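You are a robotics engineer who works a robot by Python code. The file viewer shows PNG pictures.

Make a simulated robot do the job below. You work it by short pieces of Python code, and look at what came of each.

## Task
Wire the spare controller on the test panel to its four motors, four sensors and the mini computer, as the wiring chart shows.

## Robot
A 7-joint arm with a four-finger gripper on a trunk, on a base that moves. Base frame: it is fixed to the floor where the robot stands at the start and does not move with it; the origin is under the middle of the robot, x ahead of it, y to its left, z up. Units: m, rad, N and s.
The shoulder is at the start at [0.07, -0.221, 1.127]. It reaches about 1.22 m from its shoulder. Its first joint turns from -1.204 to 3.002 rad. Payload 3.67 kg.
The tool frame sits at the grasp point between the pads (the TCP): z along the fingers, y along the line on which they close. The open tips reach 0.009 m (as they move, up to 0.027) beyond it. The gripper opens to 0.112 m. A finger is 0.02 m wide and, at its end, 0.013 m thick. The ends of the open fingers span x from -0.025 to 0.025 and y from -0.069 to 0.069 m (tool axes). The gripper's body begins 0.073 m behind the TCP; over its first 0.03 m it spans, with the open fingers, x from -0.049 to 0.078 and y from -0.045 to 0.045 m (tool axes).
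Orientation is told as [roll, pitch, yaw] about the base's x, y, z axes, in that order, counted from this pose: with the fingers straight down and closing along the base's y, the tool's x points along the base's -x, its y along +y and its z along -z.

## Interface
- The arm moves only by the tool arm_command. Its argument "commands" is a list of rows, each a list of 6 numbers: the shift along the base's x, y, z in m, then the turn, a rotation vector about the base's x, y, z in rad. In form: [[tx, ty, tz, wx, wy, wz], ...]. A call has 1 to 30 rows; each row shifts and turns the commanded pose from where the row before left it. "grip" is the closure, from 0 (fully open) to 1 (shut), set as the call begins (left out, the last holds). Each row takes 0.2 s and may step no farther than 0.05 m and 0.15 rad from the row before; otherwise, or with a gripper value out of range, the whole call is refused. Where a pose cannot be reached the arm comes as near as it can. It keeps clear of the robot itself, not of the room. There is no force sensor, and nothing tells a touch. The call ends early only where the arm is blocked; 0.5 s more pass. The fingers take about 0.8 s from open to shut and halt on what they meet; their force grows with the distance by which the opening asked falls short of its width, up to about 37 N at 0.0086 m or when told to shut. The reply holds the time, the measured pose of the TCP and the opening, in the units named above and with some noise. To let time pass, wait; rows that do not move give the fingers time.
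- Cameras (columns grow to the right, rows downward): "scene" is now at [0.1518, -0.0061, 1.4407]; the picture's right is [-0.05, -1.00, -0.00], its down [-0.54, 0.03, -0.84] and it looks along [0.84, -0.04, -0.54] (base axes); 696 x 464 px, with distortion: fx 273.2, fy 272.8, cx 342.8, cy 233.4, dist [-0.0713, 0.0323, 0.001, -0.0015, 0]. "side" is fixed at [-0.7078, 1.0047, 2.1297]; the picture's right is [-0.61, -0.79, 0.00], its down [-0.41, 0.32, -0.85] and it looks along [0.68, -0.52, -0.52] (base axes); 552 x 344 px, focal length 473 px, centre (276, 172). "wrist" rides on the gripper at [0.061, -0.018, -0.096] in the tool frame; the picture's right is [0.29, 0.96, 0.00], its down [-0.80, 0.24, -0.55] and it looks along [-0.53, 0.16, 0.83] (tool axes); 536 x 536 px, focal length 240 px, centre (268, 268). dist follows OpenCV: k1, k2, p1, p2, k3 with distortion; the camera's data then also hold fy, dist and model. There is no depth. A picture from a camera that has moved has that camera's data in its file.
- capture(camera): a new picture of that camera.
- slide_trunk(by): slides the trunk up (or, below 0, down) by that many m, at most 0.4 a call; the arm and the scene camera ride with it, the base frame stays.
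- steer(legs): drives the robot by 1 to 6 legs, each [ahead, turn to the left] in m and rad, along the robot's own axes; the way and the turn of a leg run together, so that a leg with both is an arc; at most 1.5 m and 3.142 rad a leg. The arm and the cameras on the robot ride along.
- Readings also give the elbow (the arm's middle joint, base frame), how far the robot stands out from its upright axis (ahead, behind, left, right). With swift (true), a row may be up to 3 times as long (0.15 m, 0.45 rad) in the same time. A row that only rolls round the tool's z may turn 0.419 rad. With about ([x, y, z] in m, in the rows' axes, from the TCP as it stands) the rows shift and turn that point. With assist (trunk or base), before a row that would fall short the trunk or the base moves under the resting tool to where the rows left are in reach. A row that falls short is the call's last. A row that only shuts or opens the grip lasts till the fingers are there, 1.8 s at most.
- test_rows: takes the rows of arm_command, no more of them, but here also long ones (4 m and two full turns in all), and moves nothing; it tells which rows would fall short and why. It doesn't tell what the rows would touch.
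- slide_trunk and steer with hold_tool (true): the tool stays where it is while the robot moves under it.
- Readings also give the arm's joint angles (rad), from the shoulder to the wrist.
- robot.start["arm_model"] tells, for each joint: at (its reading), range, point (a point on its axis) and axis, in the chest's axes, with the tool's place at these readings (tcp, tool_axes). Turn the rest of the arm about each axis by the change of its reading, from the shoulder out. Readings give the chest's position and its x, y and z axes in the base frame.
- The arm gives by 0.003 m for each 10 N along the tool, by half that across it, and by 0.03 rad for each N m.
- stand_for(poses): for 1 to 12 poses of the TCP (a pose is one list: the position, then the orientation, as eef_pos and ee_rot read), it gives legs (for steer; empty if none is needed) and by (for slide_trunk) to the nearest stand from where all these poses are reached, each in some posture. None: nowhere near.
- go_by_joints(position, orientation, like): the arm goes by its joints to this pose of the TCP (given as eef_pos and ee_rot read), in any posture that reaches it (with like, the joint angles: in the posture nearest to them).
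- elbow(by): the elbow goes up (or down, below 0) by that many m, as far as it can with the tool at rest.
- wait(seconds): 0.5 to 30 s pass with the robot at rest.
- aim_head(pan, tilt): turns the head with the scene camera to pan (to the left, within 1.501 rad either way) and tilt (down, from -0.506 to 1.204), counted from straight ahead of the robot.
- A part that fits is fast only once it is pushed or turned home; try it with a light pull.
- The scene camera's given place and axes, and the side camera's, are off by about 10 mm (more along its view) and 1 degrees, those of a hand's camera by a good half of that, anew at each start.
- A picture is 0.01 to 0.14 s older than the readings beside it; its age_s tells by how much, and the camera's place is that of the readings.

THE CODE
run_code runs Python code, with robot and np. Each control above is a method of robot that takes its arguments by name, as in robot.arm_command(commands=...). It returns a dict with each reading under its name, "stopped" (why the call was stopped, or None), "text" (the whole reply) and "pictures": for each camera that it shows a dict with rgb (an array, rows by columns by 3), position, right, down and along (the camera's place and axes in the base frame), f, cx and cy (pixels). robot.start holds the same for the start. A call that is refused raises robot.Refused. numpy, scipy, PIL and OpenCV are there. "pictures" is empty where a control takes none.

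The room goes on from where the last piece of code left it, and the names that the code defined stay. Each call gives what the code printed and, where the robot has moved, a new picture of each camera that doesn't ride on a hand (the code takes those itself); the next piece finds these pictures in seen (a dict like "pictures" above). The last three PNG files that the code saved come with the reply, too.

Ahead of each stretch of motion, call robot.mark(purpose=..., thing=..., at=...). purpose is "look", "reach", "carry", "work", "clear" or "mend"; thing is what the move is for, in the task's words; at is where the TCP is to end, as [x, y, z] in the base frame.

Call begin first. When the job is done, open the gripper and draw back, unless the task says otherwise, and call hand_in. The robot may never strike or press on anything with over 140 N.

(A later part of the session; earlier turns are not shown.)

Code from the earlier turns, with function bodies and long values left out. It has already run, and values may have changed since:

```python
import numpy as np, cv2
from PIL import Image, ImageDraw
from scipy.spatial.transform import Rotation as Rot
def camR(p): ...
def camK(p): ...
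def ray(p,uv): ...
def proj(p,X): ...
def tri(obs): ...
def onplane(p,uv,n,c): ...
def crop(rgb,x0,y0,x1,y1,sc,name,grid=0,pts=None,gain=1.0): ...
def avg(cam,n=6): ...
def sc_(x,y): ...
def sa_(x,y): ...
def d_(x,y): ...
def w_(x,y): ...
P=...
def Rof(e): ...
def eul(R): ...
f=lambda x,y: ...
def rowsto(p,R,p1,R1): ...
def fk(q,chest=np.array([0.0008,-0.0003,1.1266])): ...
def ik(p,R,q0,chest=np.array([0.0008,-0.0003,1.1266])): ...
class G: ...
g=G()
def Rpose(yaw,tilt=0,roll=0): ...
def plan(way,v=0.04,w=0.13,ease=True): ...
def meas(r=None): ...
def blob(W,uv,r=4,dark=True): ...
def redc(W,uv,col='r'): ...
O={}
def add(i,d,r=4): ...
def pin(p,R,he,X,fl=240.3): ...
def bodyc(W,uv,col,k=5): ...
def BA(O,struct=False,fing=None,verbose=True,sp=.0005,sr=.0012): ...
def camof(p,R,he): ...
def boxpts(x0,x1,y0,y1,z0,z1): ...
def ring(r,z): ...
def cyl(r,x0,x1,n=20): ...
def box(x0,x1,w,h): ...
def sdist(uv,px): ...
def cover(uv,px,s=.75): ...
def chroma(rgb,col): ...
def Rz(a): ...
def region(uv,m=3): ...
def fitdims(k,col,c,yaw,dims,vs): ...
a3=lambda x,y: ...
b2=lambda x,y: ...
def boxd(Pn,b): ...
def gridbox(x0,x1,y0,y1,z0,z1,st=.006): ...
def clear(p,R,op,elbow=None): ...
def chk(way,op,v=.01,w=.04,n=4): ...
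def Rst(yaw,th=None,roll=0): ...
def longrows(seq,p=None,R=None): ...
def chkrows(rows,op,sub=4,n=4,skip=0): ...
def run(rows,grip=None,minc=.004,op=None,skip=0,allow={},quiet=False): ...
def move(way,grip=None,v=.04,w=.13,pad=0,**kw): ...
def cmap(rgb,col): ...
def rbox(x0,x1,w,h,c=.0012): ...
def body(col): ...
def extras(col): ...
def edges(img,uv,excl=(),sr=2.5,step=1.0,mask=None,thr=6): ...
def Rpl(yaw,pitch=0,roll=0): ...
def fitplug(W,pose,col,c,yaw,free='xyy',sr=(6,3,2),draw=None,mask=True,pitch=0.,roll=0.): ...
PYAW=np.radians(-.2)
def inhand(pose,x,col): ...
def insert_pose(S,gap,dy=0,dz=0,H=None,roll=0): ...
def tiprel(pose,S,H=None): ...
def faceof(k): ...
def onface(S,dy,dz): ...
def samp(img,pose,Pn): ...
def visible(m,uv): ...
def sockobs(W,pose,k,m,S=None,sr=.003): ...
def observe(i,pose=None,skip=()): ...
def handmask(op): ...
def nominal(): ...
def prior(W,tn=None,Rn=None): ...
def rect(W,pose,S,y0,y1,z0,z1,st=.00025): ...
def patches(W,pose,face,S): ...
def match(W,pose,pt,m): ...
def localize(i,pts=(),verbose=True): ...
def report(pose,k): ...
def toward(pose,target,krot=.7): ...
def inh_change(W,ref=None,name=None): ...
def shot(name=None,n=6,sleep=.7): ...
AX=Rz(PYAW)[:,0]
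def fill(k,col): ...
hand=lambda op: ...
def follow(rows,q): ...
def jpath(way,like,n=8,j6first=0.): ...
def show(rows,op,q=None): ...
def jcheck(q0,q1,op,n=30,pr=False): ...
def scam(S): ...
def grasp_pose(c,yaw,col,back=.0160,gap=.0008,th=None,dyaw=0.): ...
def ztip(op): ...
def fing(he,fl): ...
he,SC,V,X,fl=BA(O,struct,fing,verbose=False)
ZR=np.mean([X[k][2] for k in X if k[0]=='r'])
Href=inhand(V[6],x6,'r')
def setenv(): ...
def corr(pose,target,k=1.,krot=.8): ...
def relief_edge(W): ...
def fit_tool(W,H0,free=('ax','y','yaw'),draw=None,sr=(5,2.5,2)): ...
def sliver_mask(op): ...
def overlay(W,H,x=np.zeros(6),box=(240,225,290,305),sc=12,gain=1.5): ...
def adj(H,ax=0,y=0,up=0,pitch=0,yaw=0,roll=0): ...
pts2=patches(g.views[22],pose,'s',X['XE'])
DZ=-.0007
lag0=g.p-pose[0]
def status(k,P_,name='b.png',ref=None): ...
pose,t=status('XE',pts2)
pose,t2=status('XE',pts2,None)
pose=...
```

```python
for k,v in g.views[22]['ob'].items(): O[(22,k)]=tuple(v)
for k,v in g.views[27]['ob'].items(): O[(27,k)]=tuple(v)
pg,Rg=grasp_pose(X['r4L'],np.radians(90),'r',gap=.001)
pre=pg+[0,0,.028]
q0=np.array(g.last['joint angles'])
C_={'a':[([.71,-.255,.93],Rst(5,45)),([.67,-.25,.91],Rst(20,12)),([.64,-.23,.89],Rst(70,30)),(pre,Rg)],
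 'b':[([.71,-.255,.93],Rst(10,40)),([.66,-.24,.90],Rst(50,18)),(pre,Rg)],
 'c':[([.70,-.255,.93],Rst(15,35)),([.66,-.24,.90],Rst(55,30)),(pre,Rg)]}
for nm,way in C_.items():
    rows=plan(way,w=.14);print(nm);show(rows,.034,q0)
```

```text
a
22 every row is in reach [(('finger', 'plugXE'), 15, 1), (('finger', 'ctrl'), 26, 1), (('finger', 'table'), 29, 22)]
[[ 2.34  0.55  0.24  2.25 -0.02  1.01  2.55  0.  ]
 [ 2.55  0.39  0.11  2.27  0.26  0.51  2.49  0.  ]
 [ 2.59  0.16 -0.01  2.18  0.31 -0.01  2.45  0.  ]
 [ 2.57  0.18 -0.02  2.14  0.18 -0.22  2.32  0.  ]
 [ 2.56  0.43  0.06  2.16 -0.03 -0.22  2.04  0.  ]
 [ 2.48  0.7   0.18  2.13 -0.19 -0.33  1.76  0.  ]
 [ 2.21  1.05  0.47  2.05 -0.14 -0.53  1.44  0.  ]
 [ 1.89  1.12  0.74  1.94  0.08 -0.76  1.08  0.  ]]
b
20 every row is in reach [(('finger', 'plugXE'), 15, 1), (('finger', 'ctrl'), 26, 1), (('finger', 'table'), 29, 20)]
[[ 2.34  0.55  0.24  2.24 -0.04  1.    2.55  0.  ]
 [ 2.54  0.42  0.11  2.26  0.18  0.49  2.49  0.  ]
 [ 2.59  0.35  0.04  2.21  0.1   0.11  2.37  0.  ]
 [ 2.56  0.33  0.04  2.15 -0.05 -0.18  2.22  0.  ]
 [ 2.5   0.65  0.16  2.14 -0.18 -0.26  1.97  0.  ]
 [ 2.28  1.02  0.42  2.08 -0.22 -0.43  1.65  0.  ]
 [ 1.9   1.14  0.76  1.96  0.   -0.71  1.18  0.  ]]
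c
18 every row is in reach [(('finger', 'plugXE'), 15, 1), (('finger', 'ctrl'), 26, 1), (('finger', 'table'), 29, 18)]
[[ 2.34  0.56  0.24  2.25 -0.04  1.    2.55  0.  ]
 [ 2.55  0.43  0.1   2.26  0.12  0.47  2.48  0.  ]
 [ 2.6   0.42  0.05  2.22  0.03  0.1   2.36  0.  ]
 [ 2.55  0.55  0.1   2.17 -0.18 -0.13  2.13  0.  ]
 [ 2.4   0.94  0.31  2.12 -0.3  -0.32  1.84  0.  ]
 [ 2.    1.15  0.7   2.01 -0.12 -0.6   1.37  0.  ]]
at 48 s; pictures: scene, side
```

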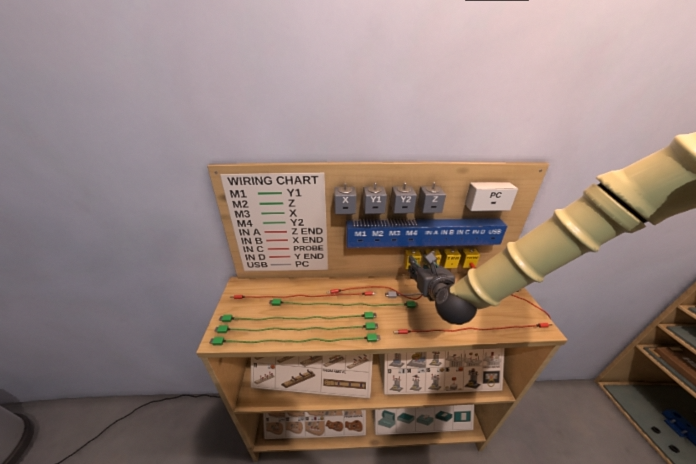

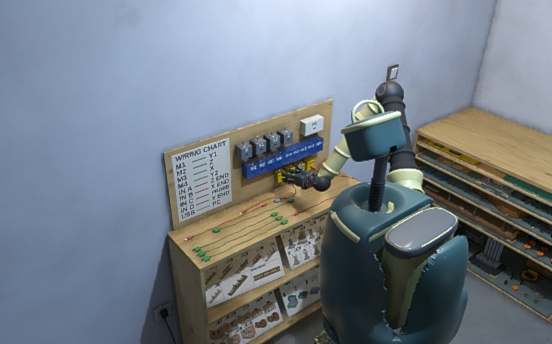

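```python
robot.mark(purpose='reach',thing='front red sensor lead, left plug',at=pg.tolist())
r=move(C_['c'],w=.14,grip=1-.032/.112)
W=shot('a.png');pose=prior(W);print(((pose[0]-g.p)*1e3).round(1),np.degrees(Rot.from_matrix(pose[1]@g.R.T).as_rotvec()).round(2))
x,inf=fitplug(W,pose,'r',np.r_[X['r4L'][:2],ZR],np.radians(90),'xyy',draw='b.png');print(x[:3],np.degrees(x[3]),inf)
```

```text
clear [('finger/plugXE', 14.7, 1), ('finger/ctrl', 26.0, 1), ('finger/table', 28.9, 18)] rows 18
t 52.4 pos [ 0.6299 -0.208   0.8605] err [-1.4  0.3 -0.5] rot [-0.09 -0.84  0.8 ] open 0.0327 ('q', [1.869, 1.134, 0.784, 1.937, 0.04, -0.764, 1.103], 'el', [0.3076, -0.683, 1.1685], 'ch', [0.0001, -0.0008, 1.1221])
view 28 nu 1 diff [0.9, 8.7, 1.4, 1.5]
[-0.8  1.1 -0.8] [-0.14 -0.83  0.69]
[ 0.63100801 -0.18612801  0.80633146] 89.88187445557874 {'n': 80, 'rms': 0.14438086409232903, 'bias': 0.04994185019117481, 'uv': array([252.67189495, 286.84612182])}
at 52 s; pictures: scene, side, a.png, b.png
```

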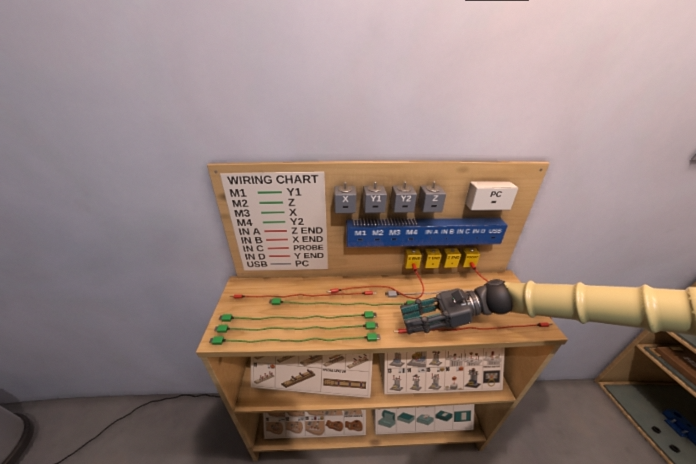

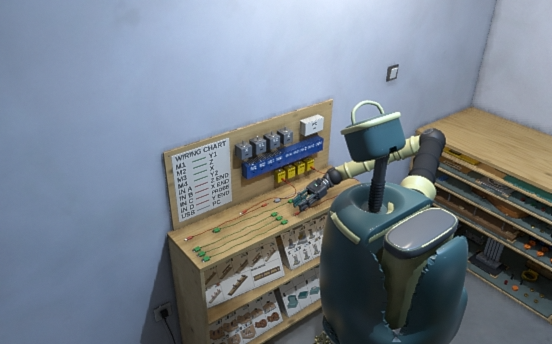

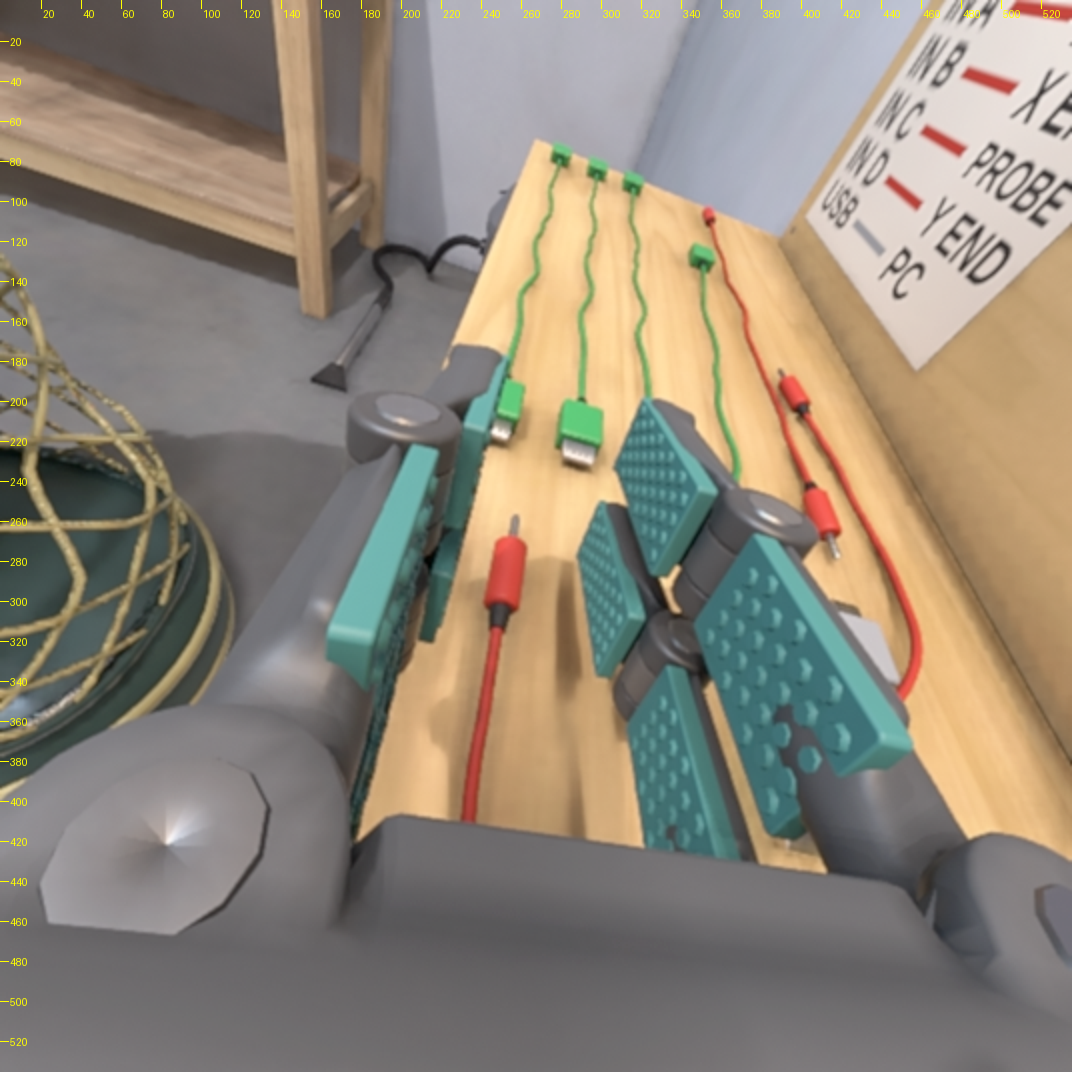

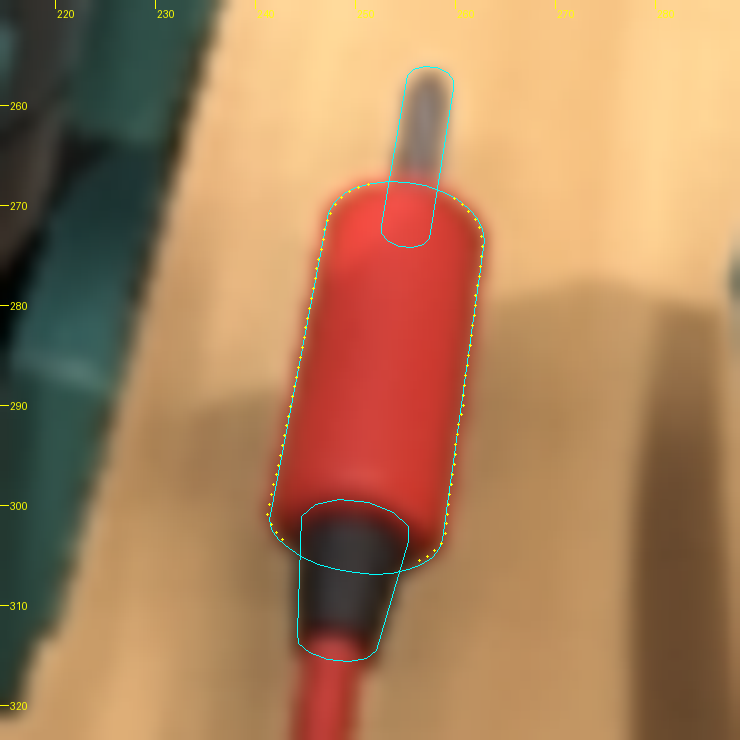

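```python
def descend(pose,x,col,op,dyaw=0,gap=.0005,back=.0165,th=None,minc=.003,v=.012,allow={}):
    pg,Rg=grasp_pose(x[:3],x[3],col,back=back,gap=gap,dyaw=dyaw,th=th)
    t=corr(pose,(pg,Rg));a={('finger','table'):-.002};a.update(allow)
    r=move([(g.p+(t[0]-g.p)*[.9,.9,.55],t[1]),t],grip=1-op/.112,v=v,minc=minc,allow=a,op=op)
    W=shot();pose=prior(W)
    print('pose-target',((pose[0]-pg)*1e3).round(1),np.degrees(Rot.from_matrix(pose[1]@Rg.T).as_rotvec()).round(2))
    xg,inf=fitplug(W,pose,col,x[:3],x[3],'xyy',draw='b.png');xf,inf2=fitplug(W,pose,col,xg[:3],xg[3],'xyzy')
    A=pose[0]+pose[1]@[-.025,0,.026];d=Rz(xg[3]).T@(xg[:3]-A);yw=np.arctan2(pose[1][1,2],pose[1][0,2])
    print('centre from apex (along, side, up) mm',(d*1e3).round(2),'dyaw',np.degrees(xg[3]-yw).round(1),'free z',round((xf[2]-xg[2])*1e3,2),'n',inf['n'],'rms',round(inf['rms'],2))
    g.pre=(len(g.views)-1,pose,xg);return pose,xg,d,np.degrees(xg[3]-yw)
def close(col,name='c.png'):
    i,pose,xg=g.pre
    r=run(np.zeros((1,6)),grip=1,minc=0,allow={('finger','table'):-.003},quiet=True)
    W=shot();p2=prior(W);dz=(p2[0][2]-pose[0][2])/2
    yw=np.arctan2(pose[1][1,2],pose[1][0,2])
    g.H=inhand((pose[0]+[0,0,dz],pose[1]),np.r_[xg[:3],yw,0,0],col);print('dz of second reading',round(dz*2e3,2),'H vs ref',(g.H['R'].T@(g.H['c']-Href['c'])*1e3).round(2))
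    g.ref=W
    Image.fromarray(np.hstack([overlay(g.views[7],Href),overlay(W,g.H)])).save(name)
pose,xg,d,dy=descend(pose,x,'r',.026)
if abs(d[1])<.002 and .0035<d[0]<.006 and .0046<d[2]<.0065 and abs(dy)<2: close('r')
```

```text
clear [('finger/table', 1.0, 4), ('box/table', 10.7, 4), ('knuckle/table', 12.1, 4)] rows 4
t 53.7 pos [ 0.6302 -0.2084  0.8328] err [-1.5  0.9 -0.6] rot [-0.58 -1.02  0.92] open 0.0266 ('q', [1.819, 1.119, 0.784, 1.916, 0.061, -0.756, 1.058], 'el', [0.319, -0.6767, 1.162], 'ch', [-0.0, -0.0008, 1.1221])
view 29 nu 1 diff [6.1, 19.1, 12.7, 7.0]
pose-target [-0.7 -0.1  0.4] [-0.45 -0.29  0.23]
centre from apex (along, side, up) mm [ 5.33 -1.    5.07] dyaw -0.3 free z 1.56 n 90 rms 0.27
t 54.2 pos [ 0.6305 -0.2088  0.8323] err [-1.2  0.5 -1.1] rot [-0.46 -0.99  1.03] open 0.012 
view 30 nu 1 diff [4.7, 6.8, 4.5, 0.8]
dz of second reading -0.42 H vs ref [ 0.33  0.   -0.23]
at 54 s; pictures: scene, side, b.png, c.png
```

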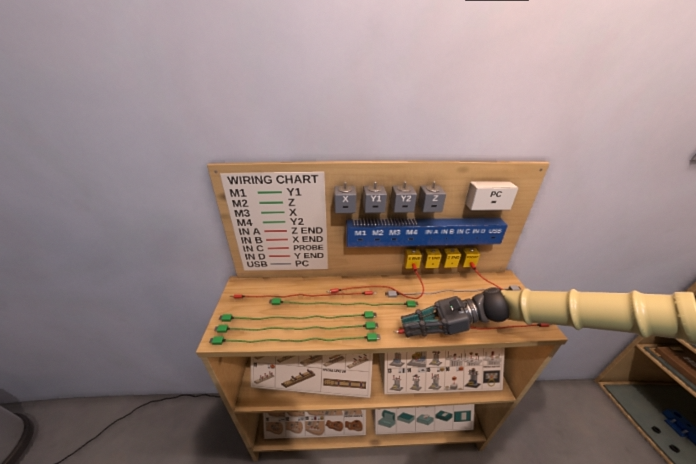

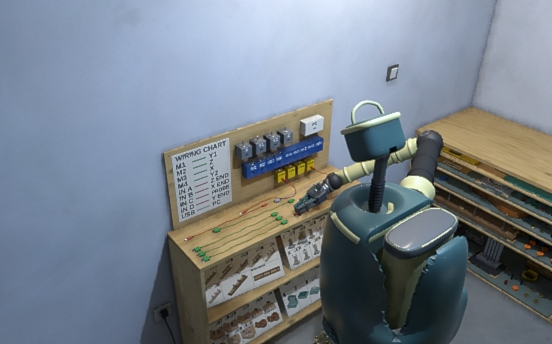

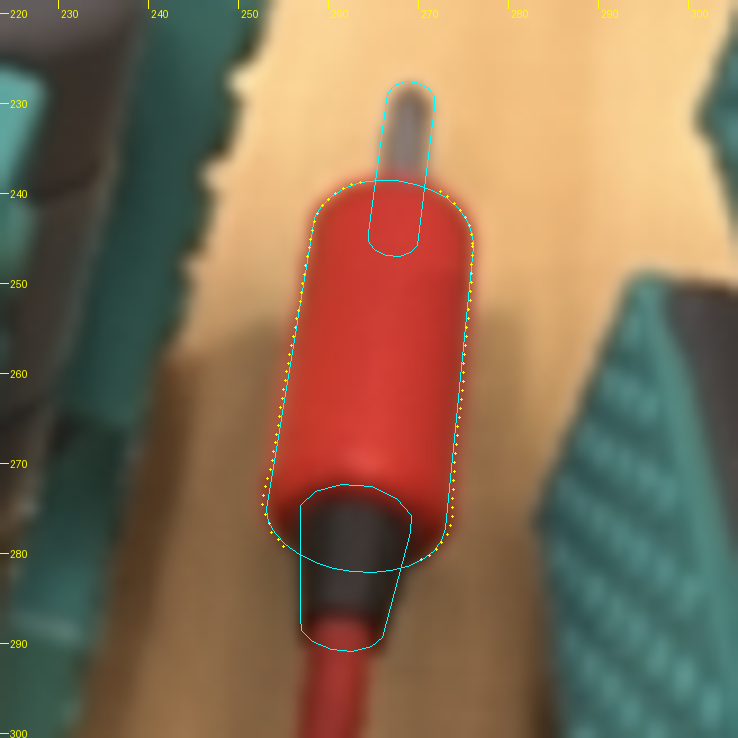

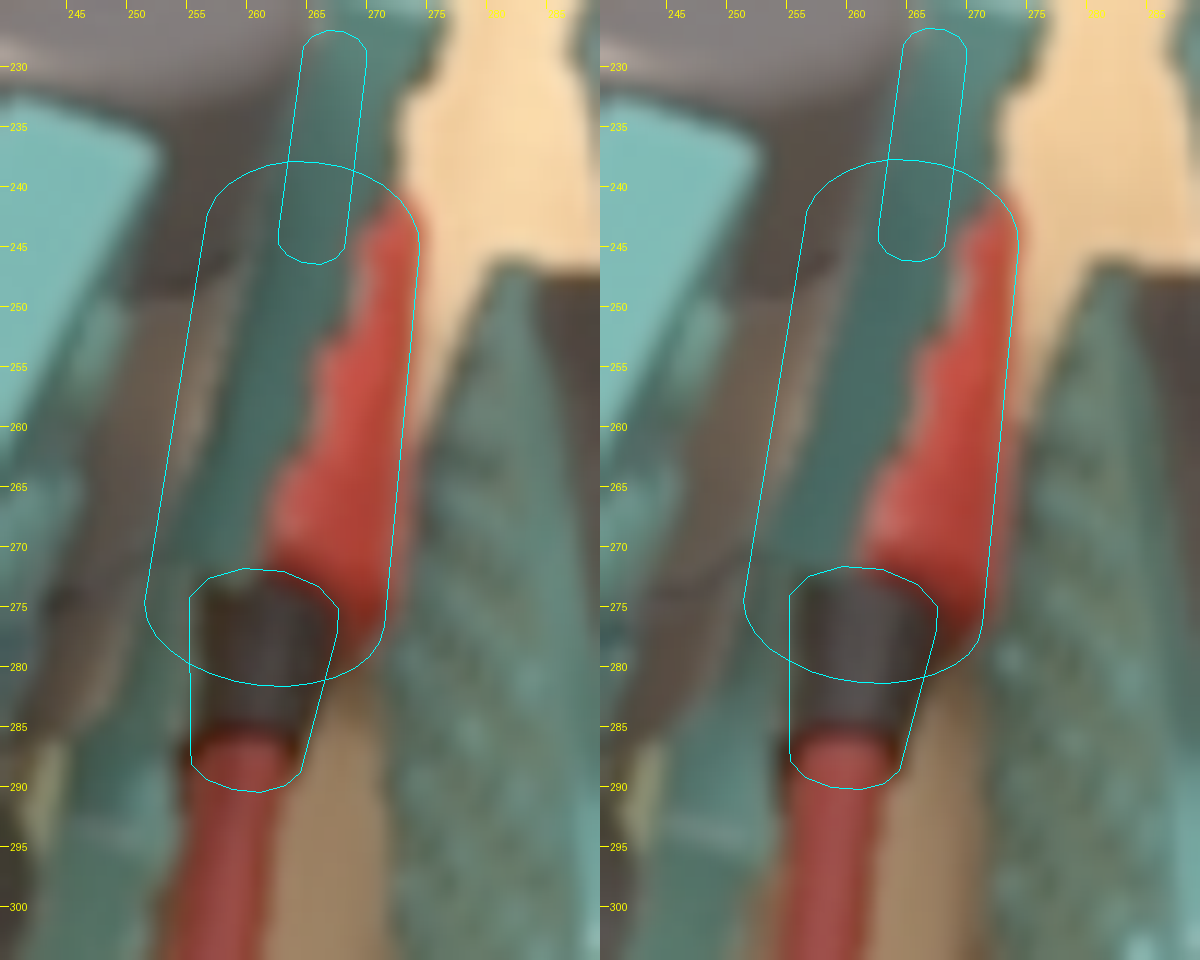

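```python
PTS={'s':pts2}
p1,R1=insert_pose(X['ZE'],.02,dz=DZ)
way=[([.635,-.205,.875],Rst(88)),([.68,-.20,.95],Rst(62)),([.705,-.27,.96],Rst(25)),([.72,-.36,.925],Rst(4)),(p1,R1)]
robot.mark(purpose='carry',thing='red lead plug to the Z END socket',at=insert_pose(X['ZE'],-.013)[0].tolist())
r=move(way,allow={('finger','table'):-.002})
W=shot('a.png');pose=localize(len(g.views)-1,PTS['s']);report(pose,'ZE')
Image.fromarray(np.hstack([overlay(g.ref,g.H),overlay(W,g.H)])).save('b.png')
```

```text
clear [('finger/table', 7.6, 1), ('box/table', 17.0, 1), ('knuckle/table', 18.6, 1)] rows 15
t 57.7 pos [ 0.7585 -0.3817  0.9015] err [-1.9  0.4 -1.2] rot [-0.59  0.23  0.73] open 0.012 ('q', [1.607, 1.316, 1.175, 2.18, -0.054, 0.845, 1.691], 'el', [0.2345, -0.7157, 1.117], 'ch', [0.0003, 0.0001, 1.1255])
view 31 nu 1 diff [0.9, 10.0, 8.6, 1.9]
loc ['YE', 'D'] 10 patches; shift [ 0.03 -0.59 -0.14] [-0.03 -0.    0.02] rms px 0.12
tip vs ZE mm [-2.213e+01  1.000e-02 -2.320e+00] deg [-0.59  0.26  0.68]
at 58 s; pictures: scene, side, a.png, b.png
```

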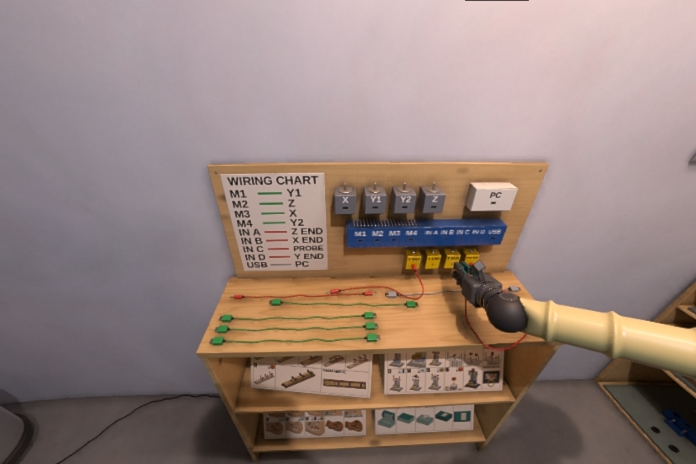

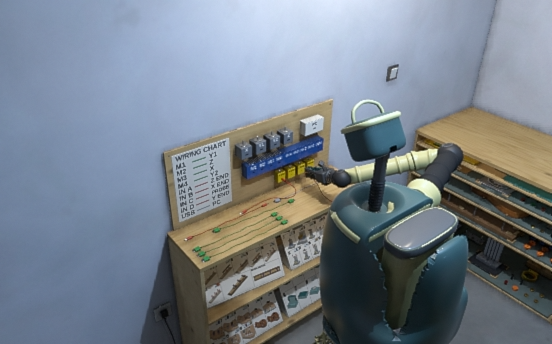

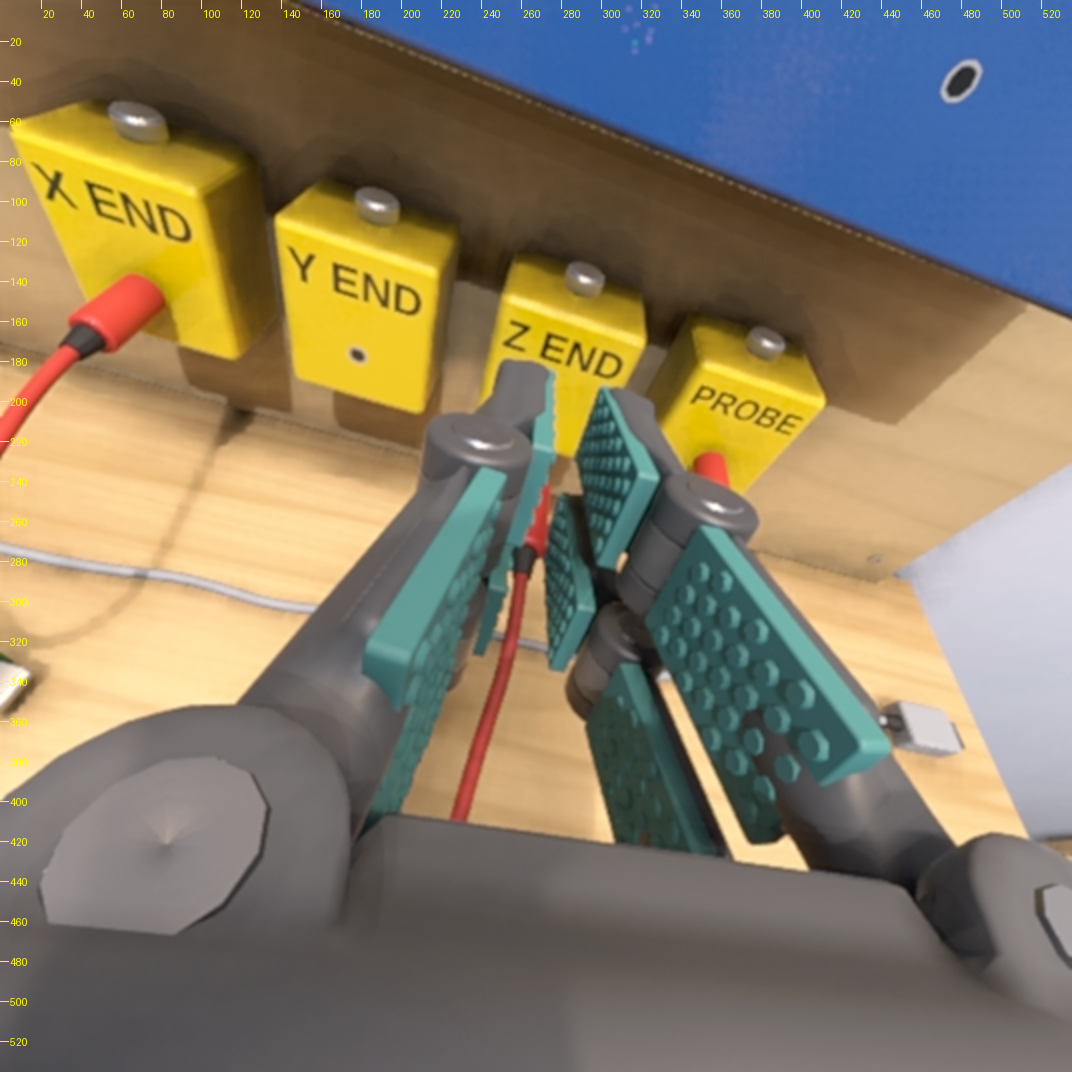

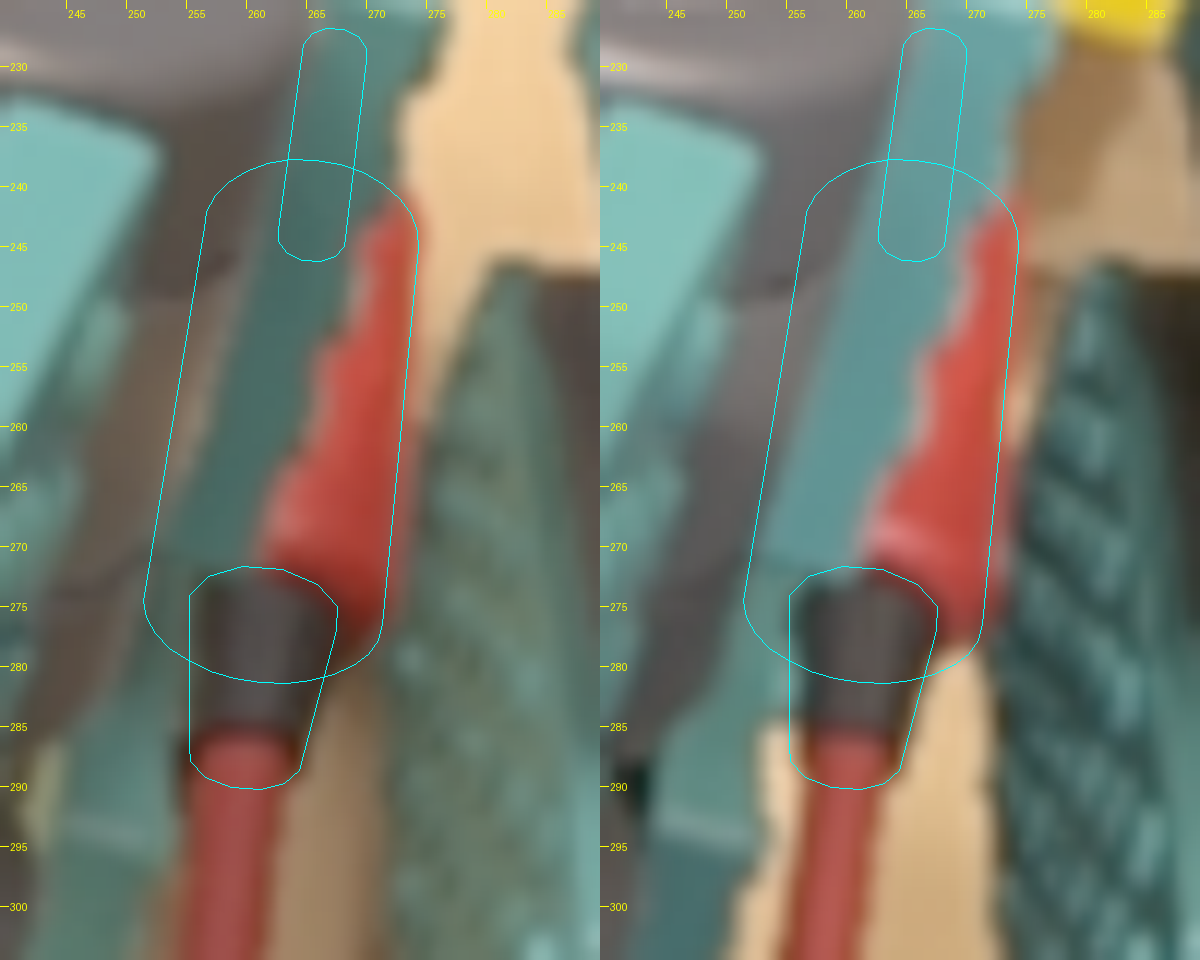

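```python
def lineup(k,pose,P_,dz,dy=0,roll=0,tol=.0006):
    global lag0
    for it in range(3):
        r=move([toward(pose,insert_pose(X[k],.003,dz=dz,dy=dy,roll=roll))],v=.012,minc=.002,quiet=True)
        W=shot();pose=localize(len(g.views)-1,P_);t=report(pose,k)
        if abs(t[1]-dy)<tol+.0005 and abs(t[2]-dz)<tol+.0005: break
    lag0=g.p-pose[0];return pose
def seat(k,pose,P_,dz,dy=0,roll=0,home=.0127,enter=.0045,need=.0018,give=.008,what=''):
    robot.mark(purpose='work',thing=f'push the plug into {what}',at=insert_pose(X[k],-home,roll=roll)[0].tolist())
    r=move([toward(pose,insert_pose(X[k],-enter,dz=dz,dy=dy,roll=roll),0)],v=.004,minc=-.001,quiet=True)
    pose,t=status(k,P_)
    if t[0]<need: print('DID NOT ENTER');return pose,False
    r=move([(g.p+AX*(home+give-enter),g.R)],v=.004,minc=-.010,quiet=True)
    pose,t=status(k,P_)
    if t[0]<home-.0012: print('NOT HOME');return pose,False
    robot.mark(purpose='work',thing=f'light pull on the plug in {what}',at=(pose[0]).tolist())
    r=move([(g.p-AX*((g.p-pose[0]-lag0)@AX+.0025),g.R)],v=.006,minc=-.010,quiet=True)
    pose,t2=status(k,P_,None)
    if t2[0]<t[0]-.0007: print('CAME LOOSE');return pose,False
    return pose,True
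def release(k,P_,what,op=.032,back=(-.025,0,.018),roll=0):
    col=g.H['col'];b=Rot.from_euler('x',roll,degrees=True).apply(back)
    robot.mark(purpose='clear',thing=f'plug in {what}',at=(g.p+b).tolist())
    r=run(np.r_[np.zeros((1,6)),plan([(g.p+b,g.R)],.014)],grip=1-op/.112,minc=-.002,quiet=True)
    fill(k,col)
    W=shot('a.png');pose=localize(len(g.views)-1,P_)
    x,inf=fitplug(W,pose,col,X[k]-AX*.013,PYAW,'xy',draw='c.png');print('SEAT',k,((x[:3]-X[k])*1e3).round(2),inf['n'],round(inf['rms'],2))
    g.seat[k]=(x[:3]-X[k]);return pose
g.seat={}
pose=lineup('ZE',pose,PTS['s'],DZ)
pose,ok=seat('ZE',pose,PTS['s'],DZ,what='the Z END socket')
if ok: pose=release('ZE',PTS['s'],'Z END')
```

```text
t 58.5 pos [ 0.7787 -0.383   0.9046] err [-0.8 -1.   0.5] rot [-0.95  0.48  0.79] open 0.012 
view 32 nu 1 diff [1.4, 4.4, 1.6, 8.0]
loc ['YE', 'D'] 8 patches; shift [-0.46  0.4  -0.68] [-0.06  0.04  0.03] rms px 0.15
tip vs ZE mm [-2.3   0.05 -0.05] deg [-0.56  0.33  0.25]
t 59.3 pos [ 0.7833 -0.3827  0.9037] err [-3.  -0.6  0.2] rot [-1.04  0.48  0.58] open 0.012 
view 33 nu 1 diff [3.3, 5.8, 4.7, 7.5]
loc ['YE', 'D'] 7 patches; shift [-0.4   0.44  0.27] [0.01 0.01 0.02] rms px 0.16
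tip vs ZE mm [ 2.51 -0.29 -0.57] deg [-0.62  0.38  0.17]
give [ 2.   0.2 -0.2]
t 60.7 pos [ 0.7941 -0.3833  0.9033] err [-8.4 -1.2 -0.2] rot [-0.94  1.4   0.62] open 0.012 
view 34 nu 1 diff [13.5, 4.0, 5.0, 6.0]
loc ['YE'] 5 patches; shift [-0.11  0.49  0.16] [-0.04 -0.03  0.03] rms px 0.16
tip vs ZE mm [12.43 -0.05 -0.83] deg [-0.56  1.13  0.13]
give [ 7.9 -0.1 -0.6]
t 61.6 pos [ 0.7938 -0.3823  0.9026] err [ 1.7 -0.2 -0.9] rot [-1.    0.48  0.57] open 0.012 
view 35 nu 1 diff [9.0, 3.7, 6.8, 6.7]
loc ['YE'] 5 patches; shift [-0.32  0.43  0.36] [-0.01 -0.02  0.03] rms px 0.13
tip vs ZE mm [12.43 -0.   -0.67] deg [-0.61  0.22  0.18]
give [-2.1 -0.1  0.1]
t 63.5 pos [ 0.7653 -0.3837  0.9219] err [-1.8 -1.6  0.4] rot [-0.93  0.42  0.68] open 0.0314 
view 36 nu 1 diff [3.9, 6.6, 10.9, 2.4]
loc ['C', 'D'] 8 patches; shift [-0.62 -0.13  0.1 ] [-0.04  0.04  0.07] rms px 0.08
SEAT ZE [-13.4   -0.03   0.  ] 70 0.3
at 63 s; pictures: scene, side, b.png, a.png, c.png
```

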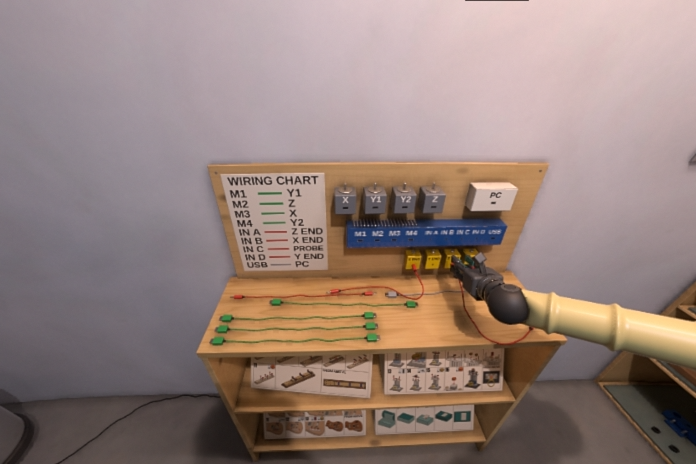

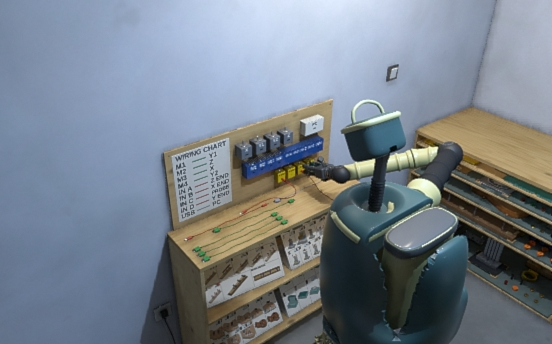

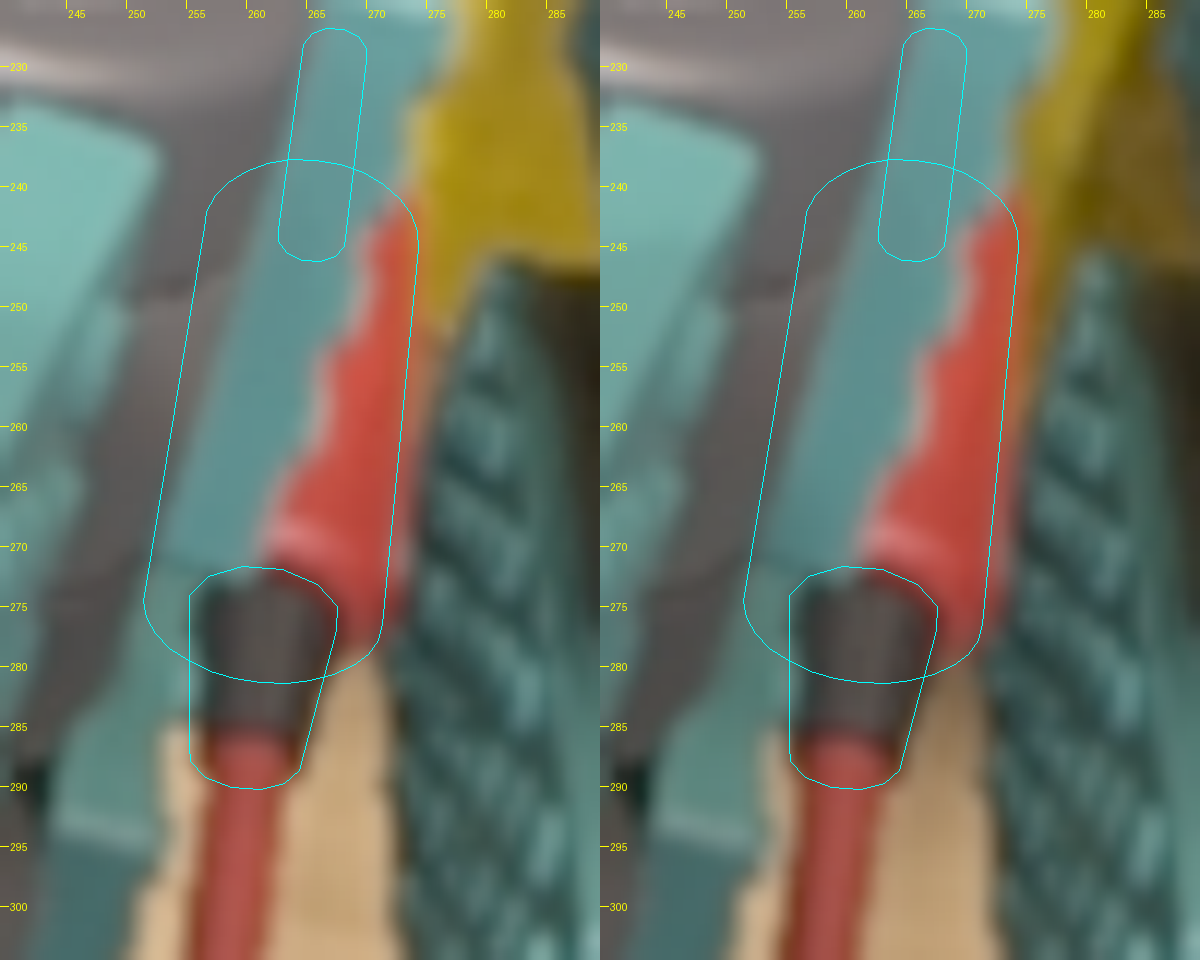

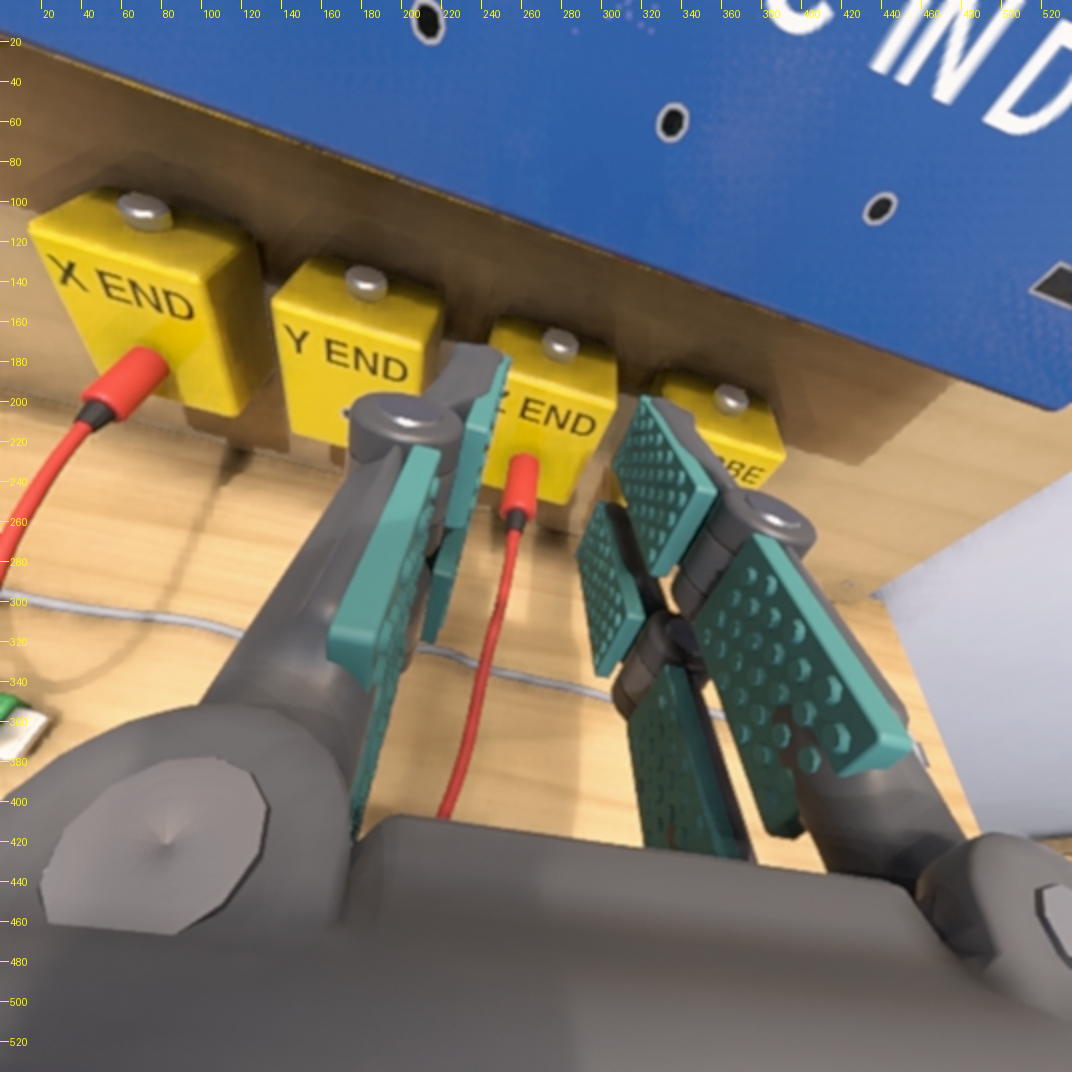

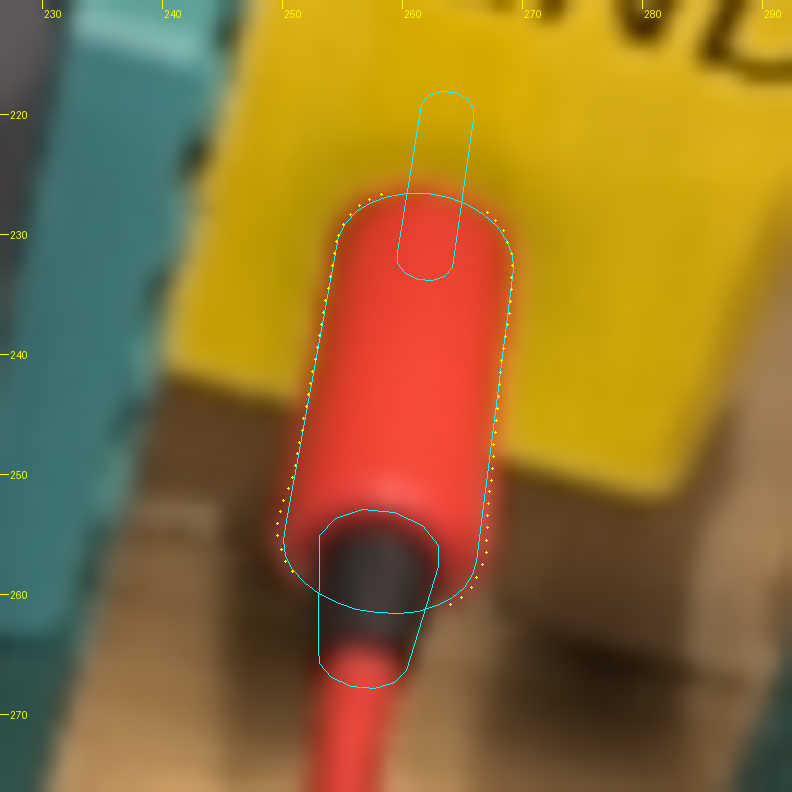

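```python
for k,v in g.views[36]['ob'].items(): O[(36,k)]=tuple(v)
for k in['r2L','g2L','g3L','g4L','g4R','uL','uR']: print(k,onplane(SC,sa_(*P[k]),[0,0,1],ZR).round(4))
c=onplane(SC,sa_(*P['r2L']),[0,0,1],ZR)
x,inf=fitplug(g.views[6],V[6],'r',c,np.radians(90),'xy',mask=False);print(x[:3],inf)
c=(c+x[:3])/2
pg,Rg=grasp_pose(c,np.radians(89),'r',gap=.001);pre=pg+[0,0,.028]
way=[([.715,-.35,.96],Rst(8,65)),([.69,-.15,.98],Rst(40,58)),([.74,.15,.93],Rst(78,68)),(pre,Rg)]
rows=plan(way,v=.047,w=.14);show(rows,.032,np.array(g.last['joint angles']))
```

```text
r2L [0.7779 0.3041 0.8063]
g2L [0.6927 0.3143 0.8063]
g3L [0.6557 0.3146 0.8063]
g4L [0.616  0.3143 0.8063]
g4R [ 0.6151 -0.0993  0.8063]
uL [ 0.7767 -0.1841  0.8063]
uR [ 0.7776 -0.593   0.8063]
[0.77744399 0.2949705  0.80633146] {'n': 10, 'rms': 0.1331178798878942, 'bias': -0.11948070211715844, 'uv': array([364.34456034,  94.54840051])}
18 every row is in reach [(('finger', 'plugZE'), 20, 1), (('finger', 'table'), 29, 18), (('finger', 'ctrl'), 30, 1)]
[[ 1.7   1.35  1.17  2.23  0.11  0.82  1.57  0.  ]
 [ 1.84  1.34  1.15  2.32  0.54  0.66  1.16  0.  ]
 [ 1.92  1.12  1.1   2.29  0.8   0.51  0.95  0.  ]
 [ 1.83  0.89  1.14  2.17  0.77  0.3   0.91  0.  ]
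 [ 1.82  0.61  1.06  1.94  0.77 -0.01  0.87  0.  ]
 [ 1.74  0.35  1.02  1.66  0.73 -0.28  0.88  0.  ]]
at 63 s; pictures: scene, side
```

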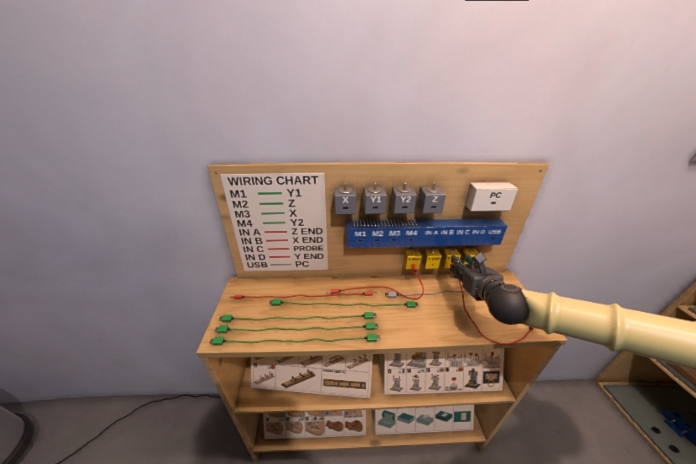

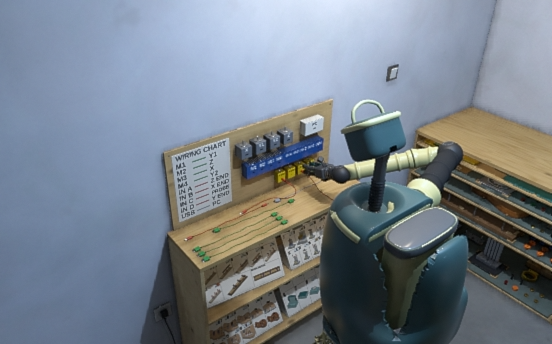

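```python
robot.mark(purpose='reach',thing='last red sensor lead, left plug',at=pg.tolist())
r=move(way,v=.047,w=.14)
W=shot('a.png');pose=prior(W);print(((pose[0]-g.p)*1e3).round(1),np.degrees(Rot.from_matrix(pose[1]@g.R.T).as_rotvec()).round(2))
x,inf=fitplug(W,pose,'r',np.r_[c[:2],ZR],np.radians(90),'xyy',sr=(9,5,3,2),draw='b.png');print(x[:3],np.degrees(x[3]),inf)
S=avg('scene');crop(S['rgb'],380,240,580,370,7,'c.png',10)
```

```text
clear [('finger/plugZE', 19.7, 1), ('finger/table', 28.9, 18), ('finger/ctrl', 30.0, 1)] rows 18
t 68.1 pos [0.7778 0.2775 0.8607] err [ 0.5 -0.5 -0.3] rot [-0.74 -0.86  0.55] open 0.0314 ('q', [1.714, 0.208, 0.958, 1.489, 0.752, -0.426, 0.855], 'el', [0.5821, -0.297, 1.1761], 'ch', [0.0001, 0.0003, 1.1261])
view 37 nu 1 diff [1.0, 1.7, 12.0, 7.2]
[-0.3 -0.4 -0.8] [-0.81 -0.8   0.53]
[0.77761223 0.30177211 0.80633146] 90.34342464099372 {'n': 79, 'rms': 0.18840236911855696, 'bias': 0.09428003920396577, 'uv': array([252.97267213, 281.84201241])}
at 68 s; pictures: scene, side, a.png, b.png, c.png
```

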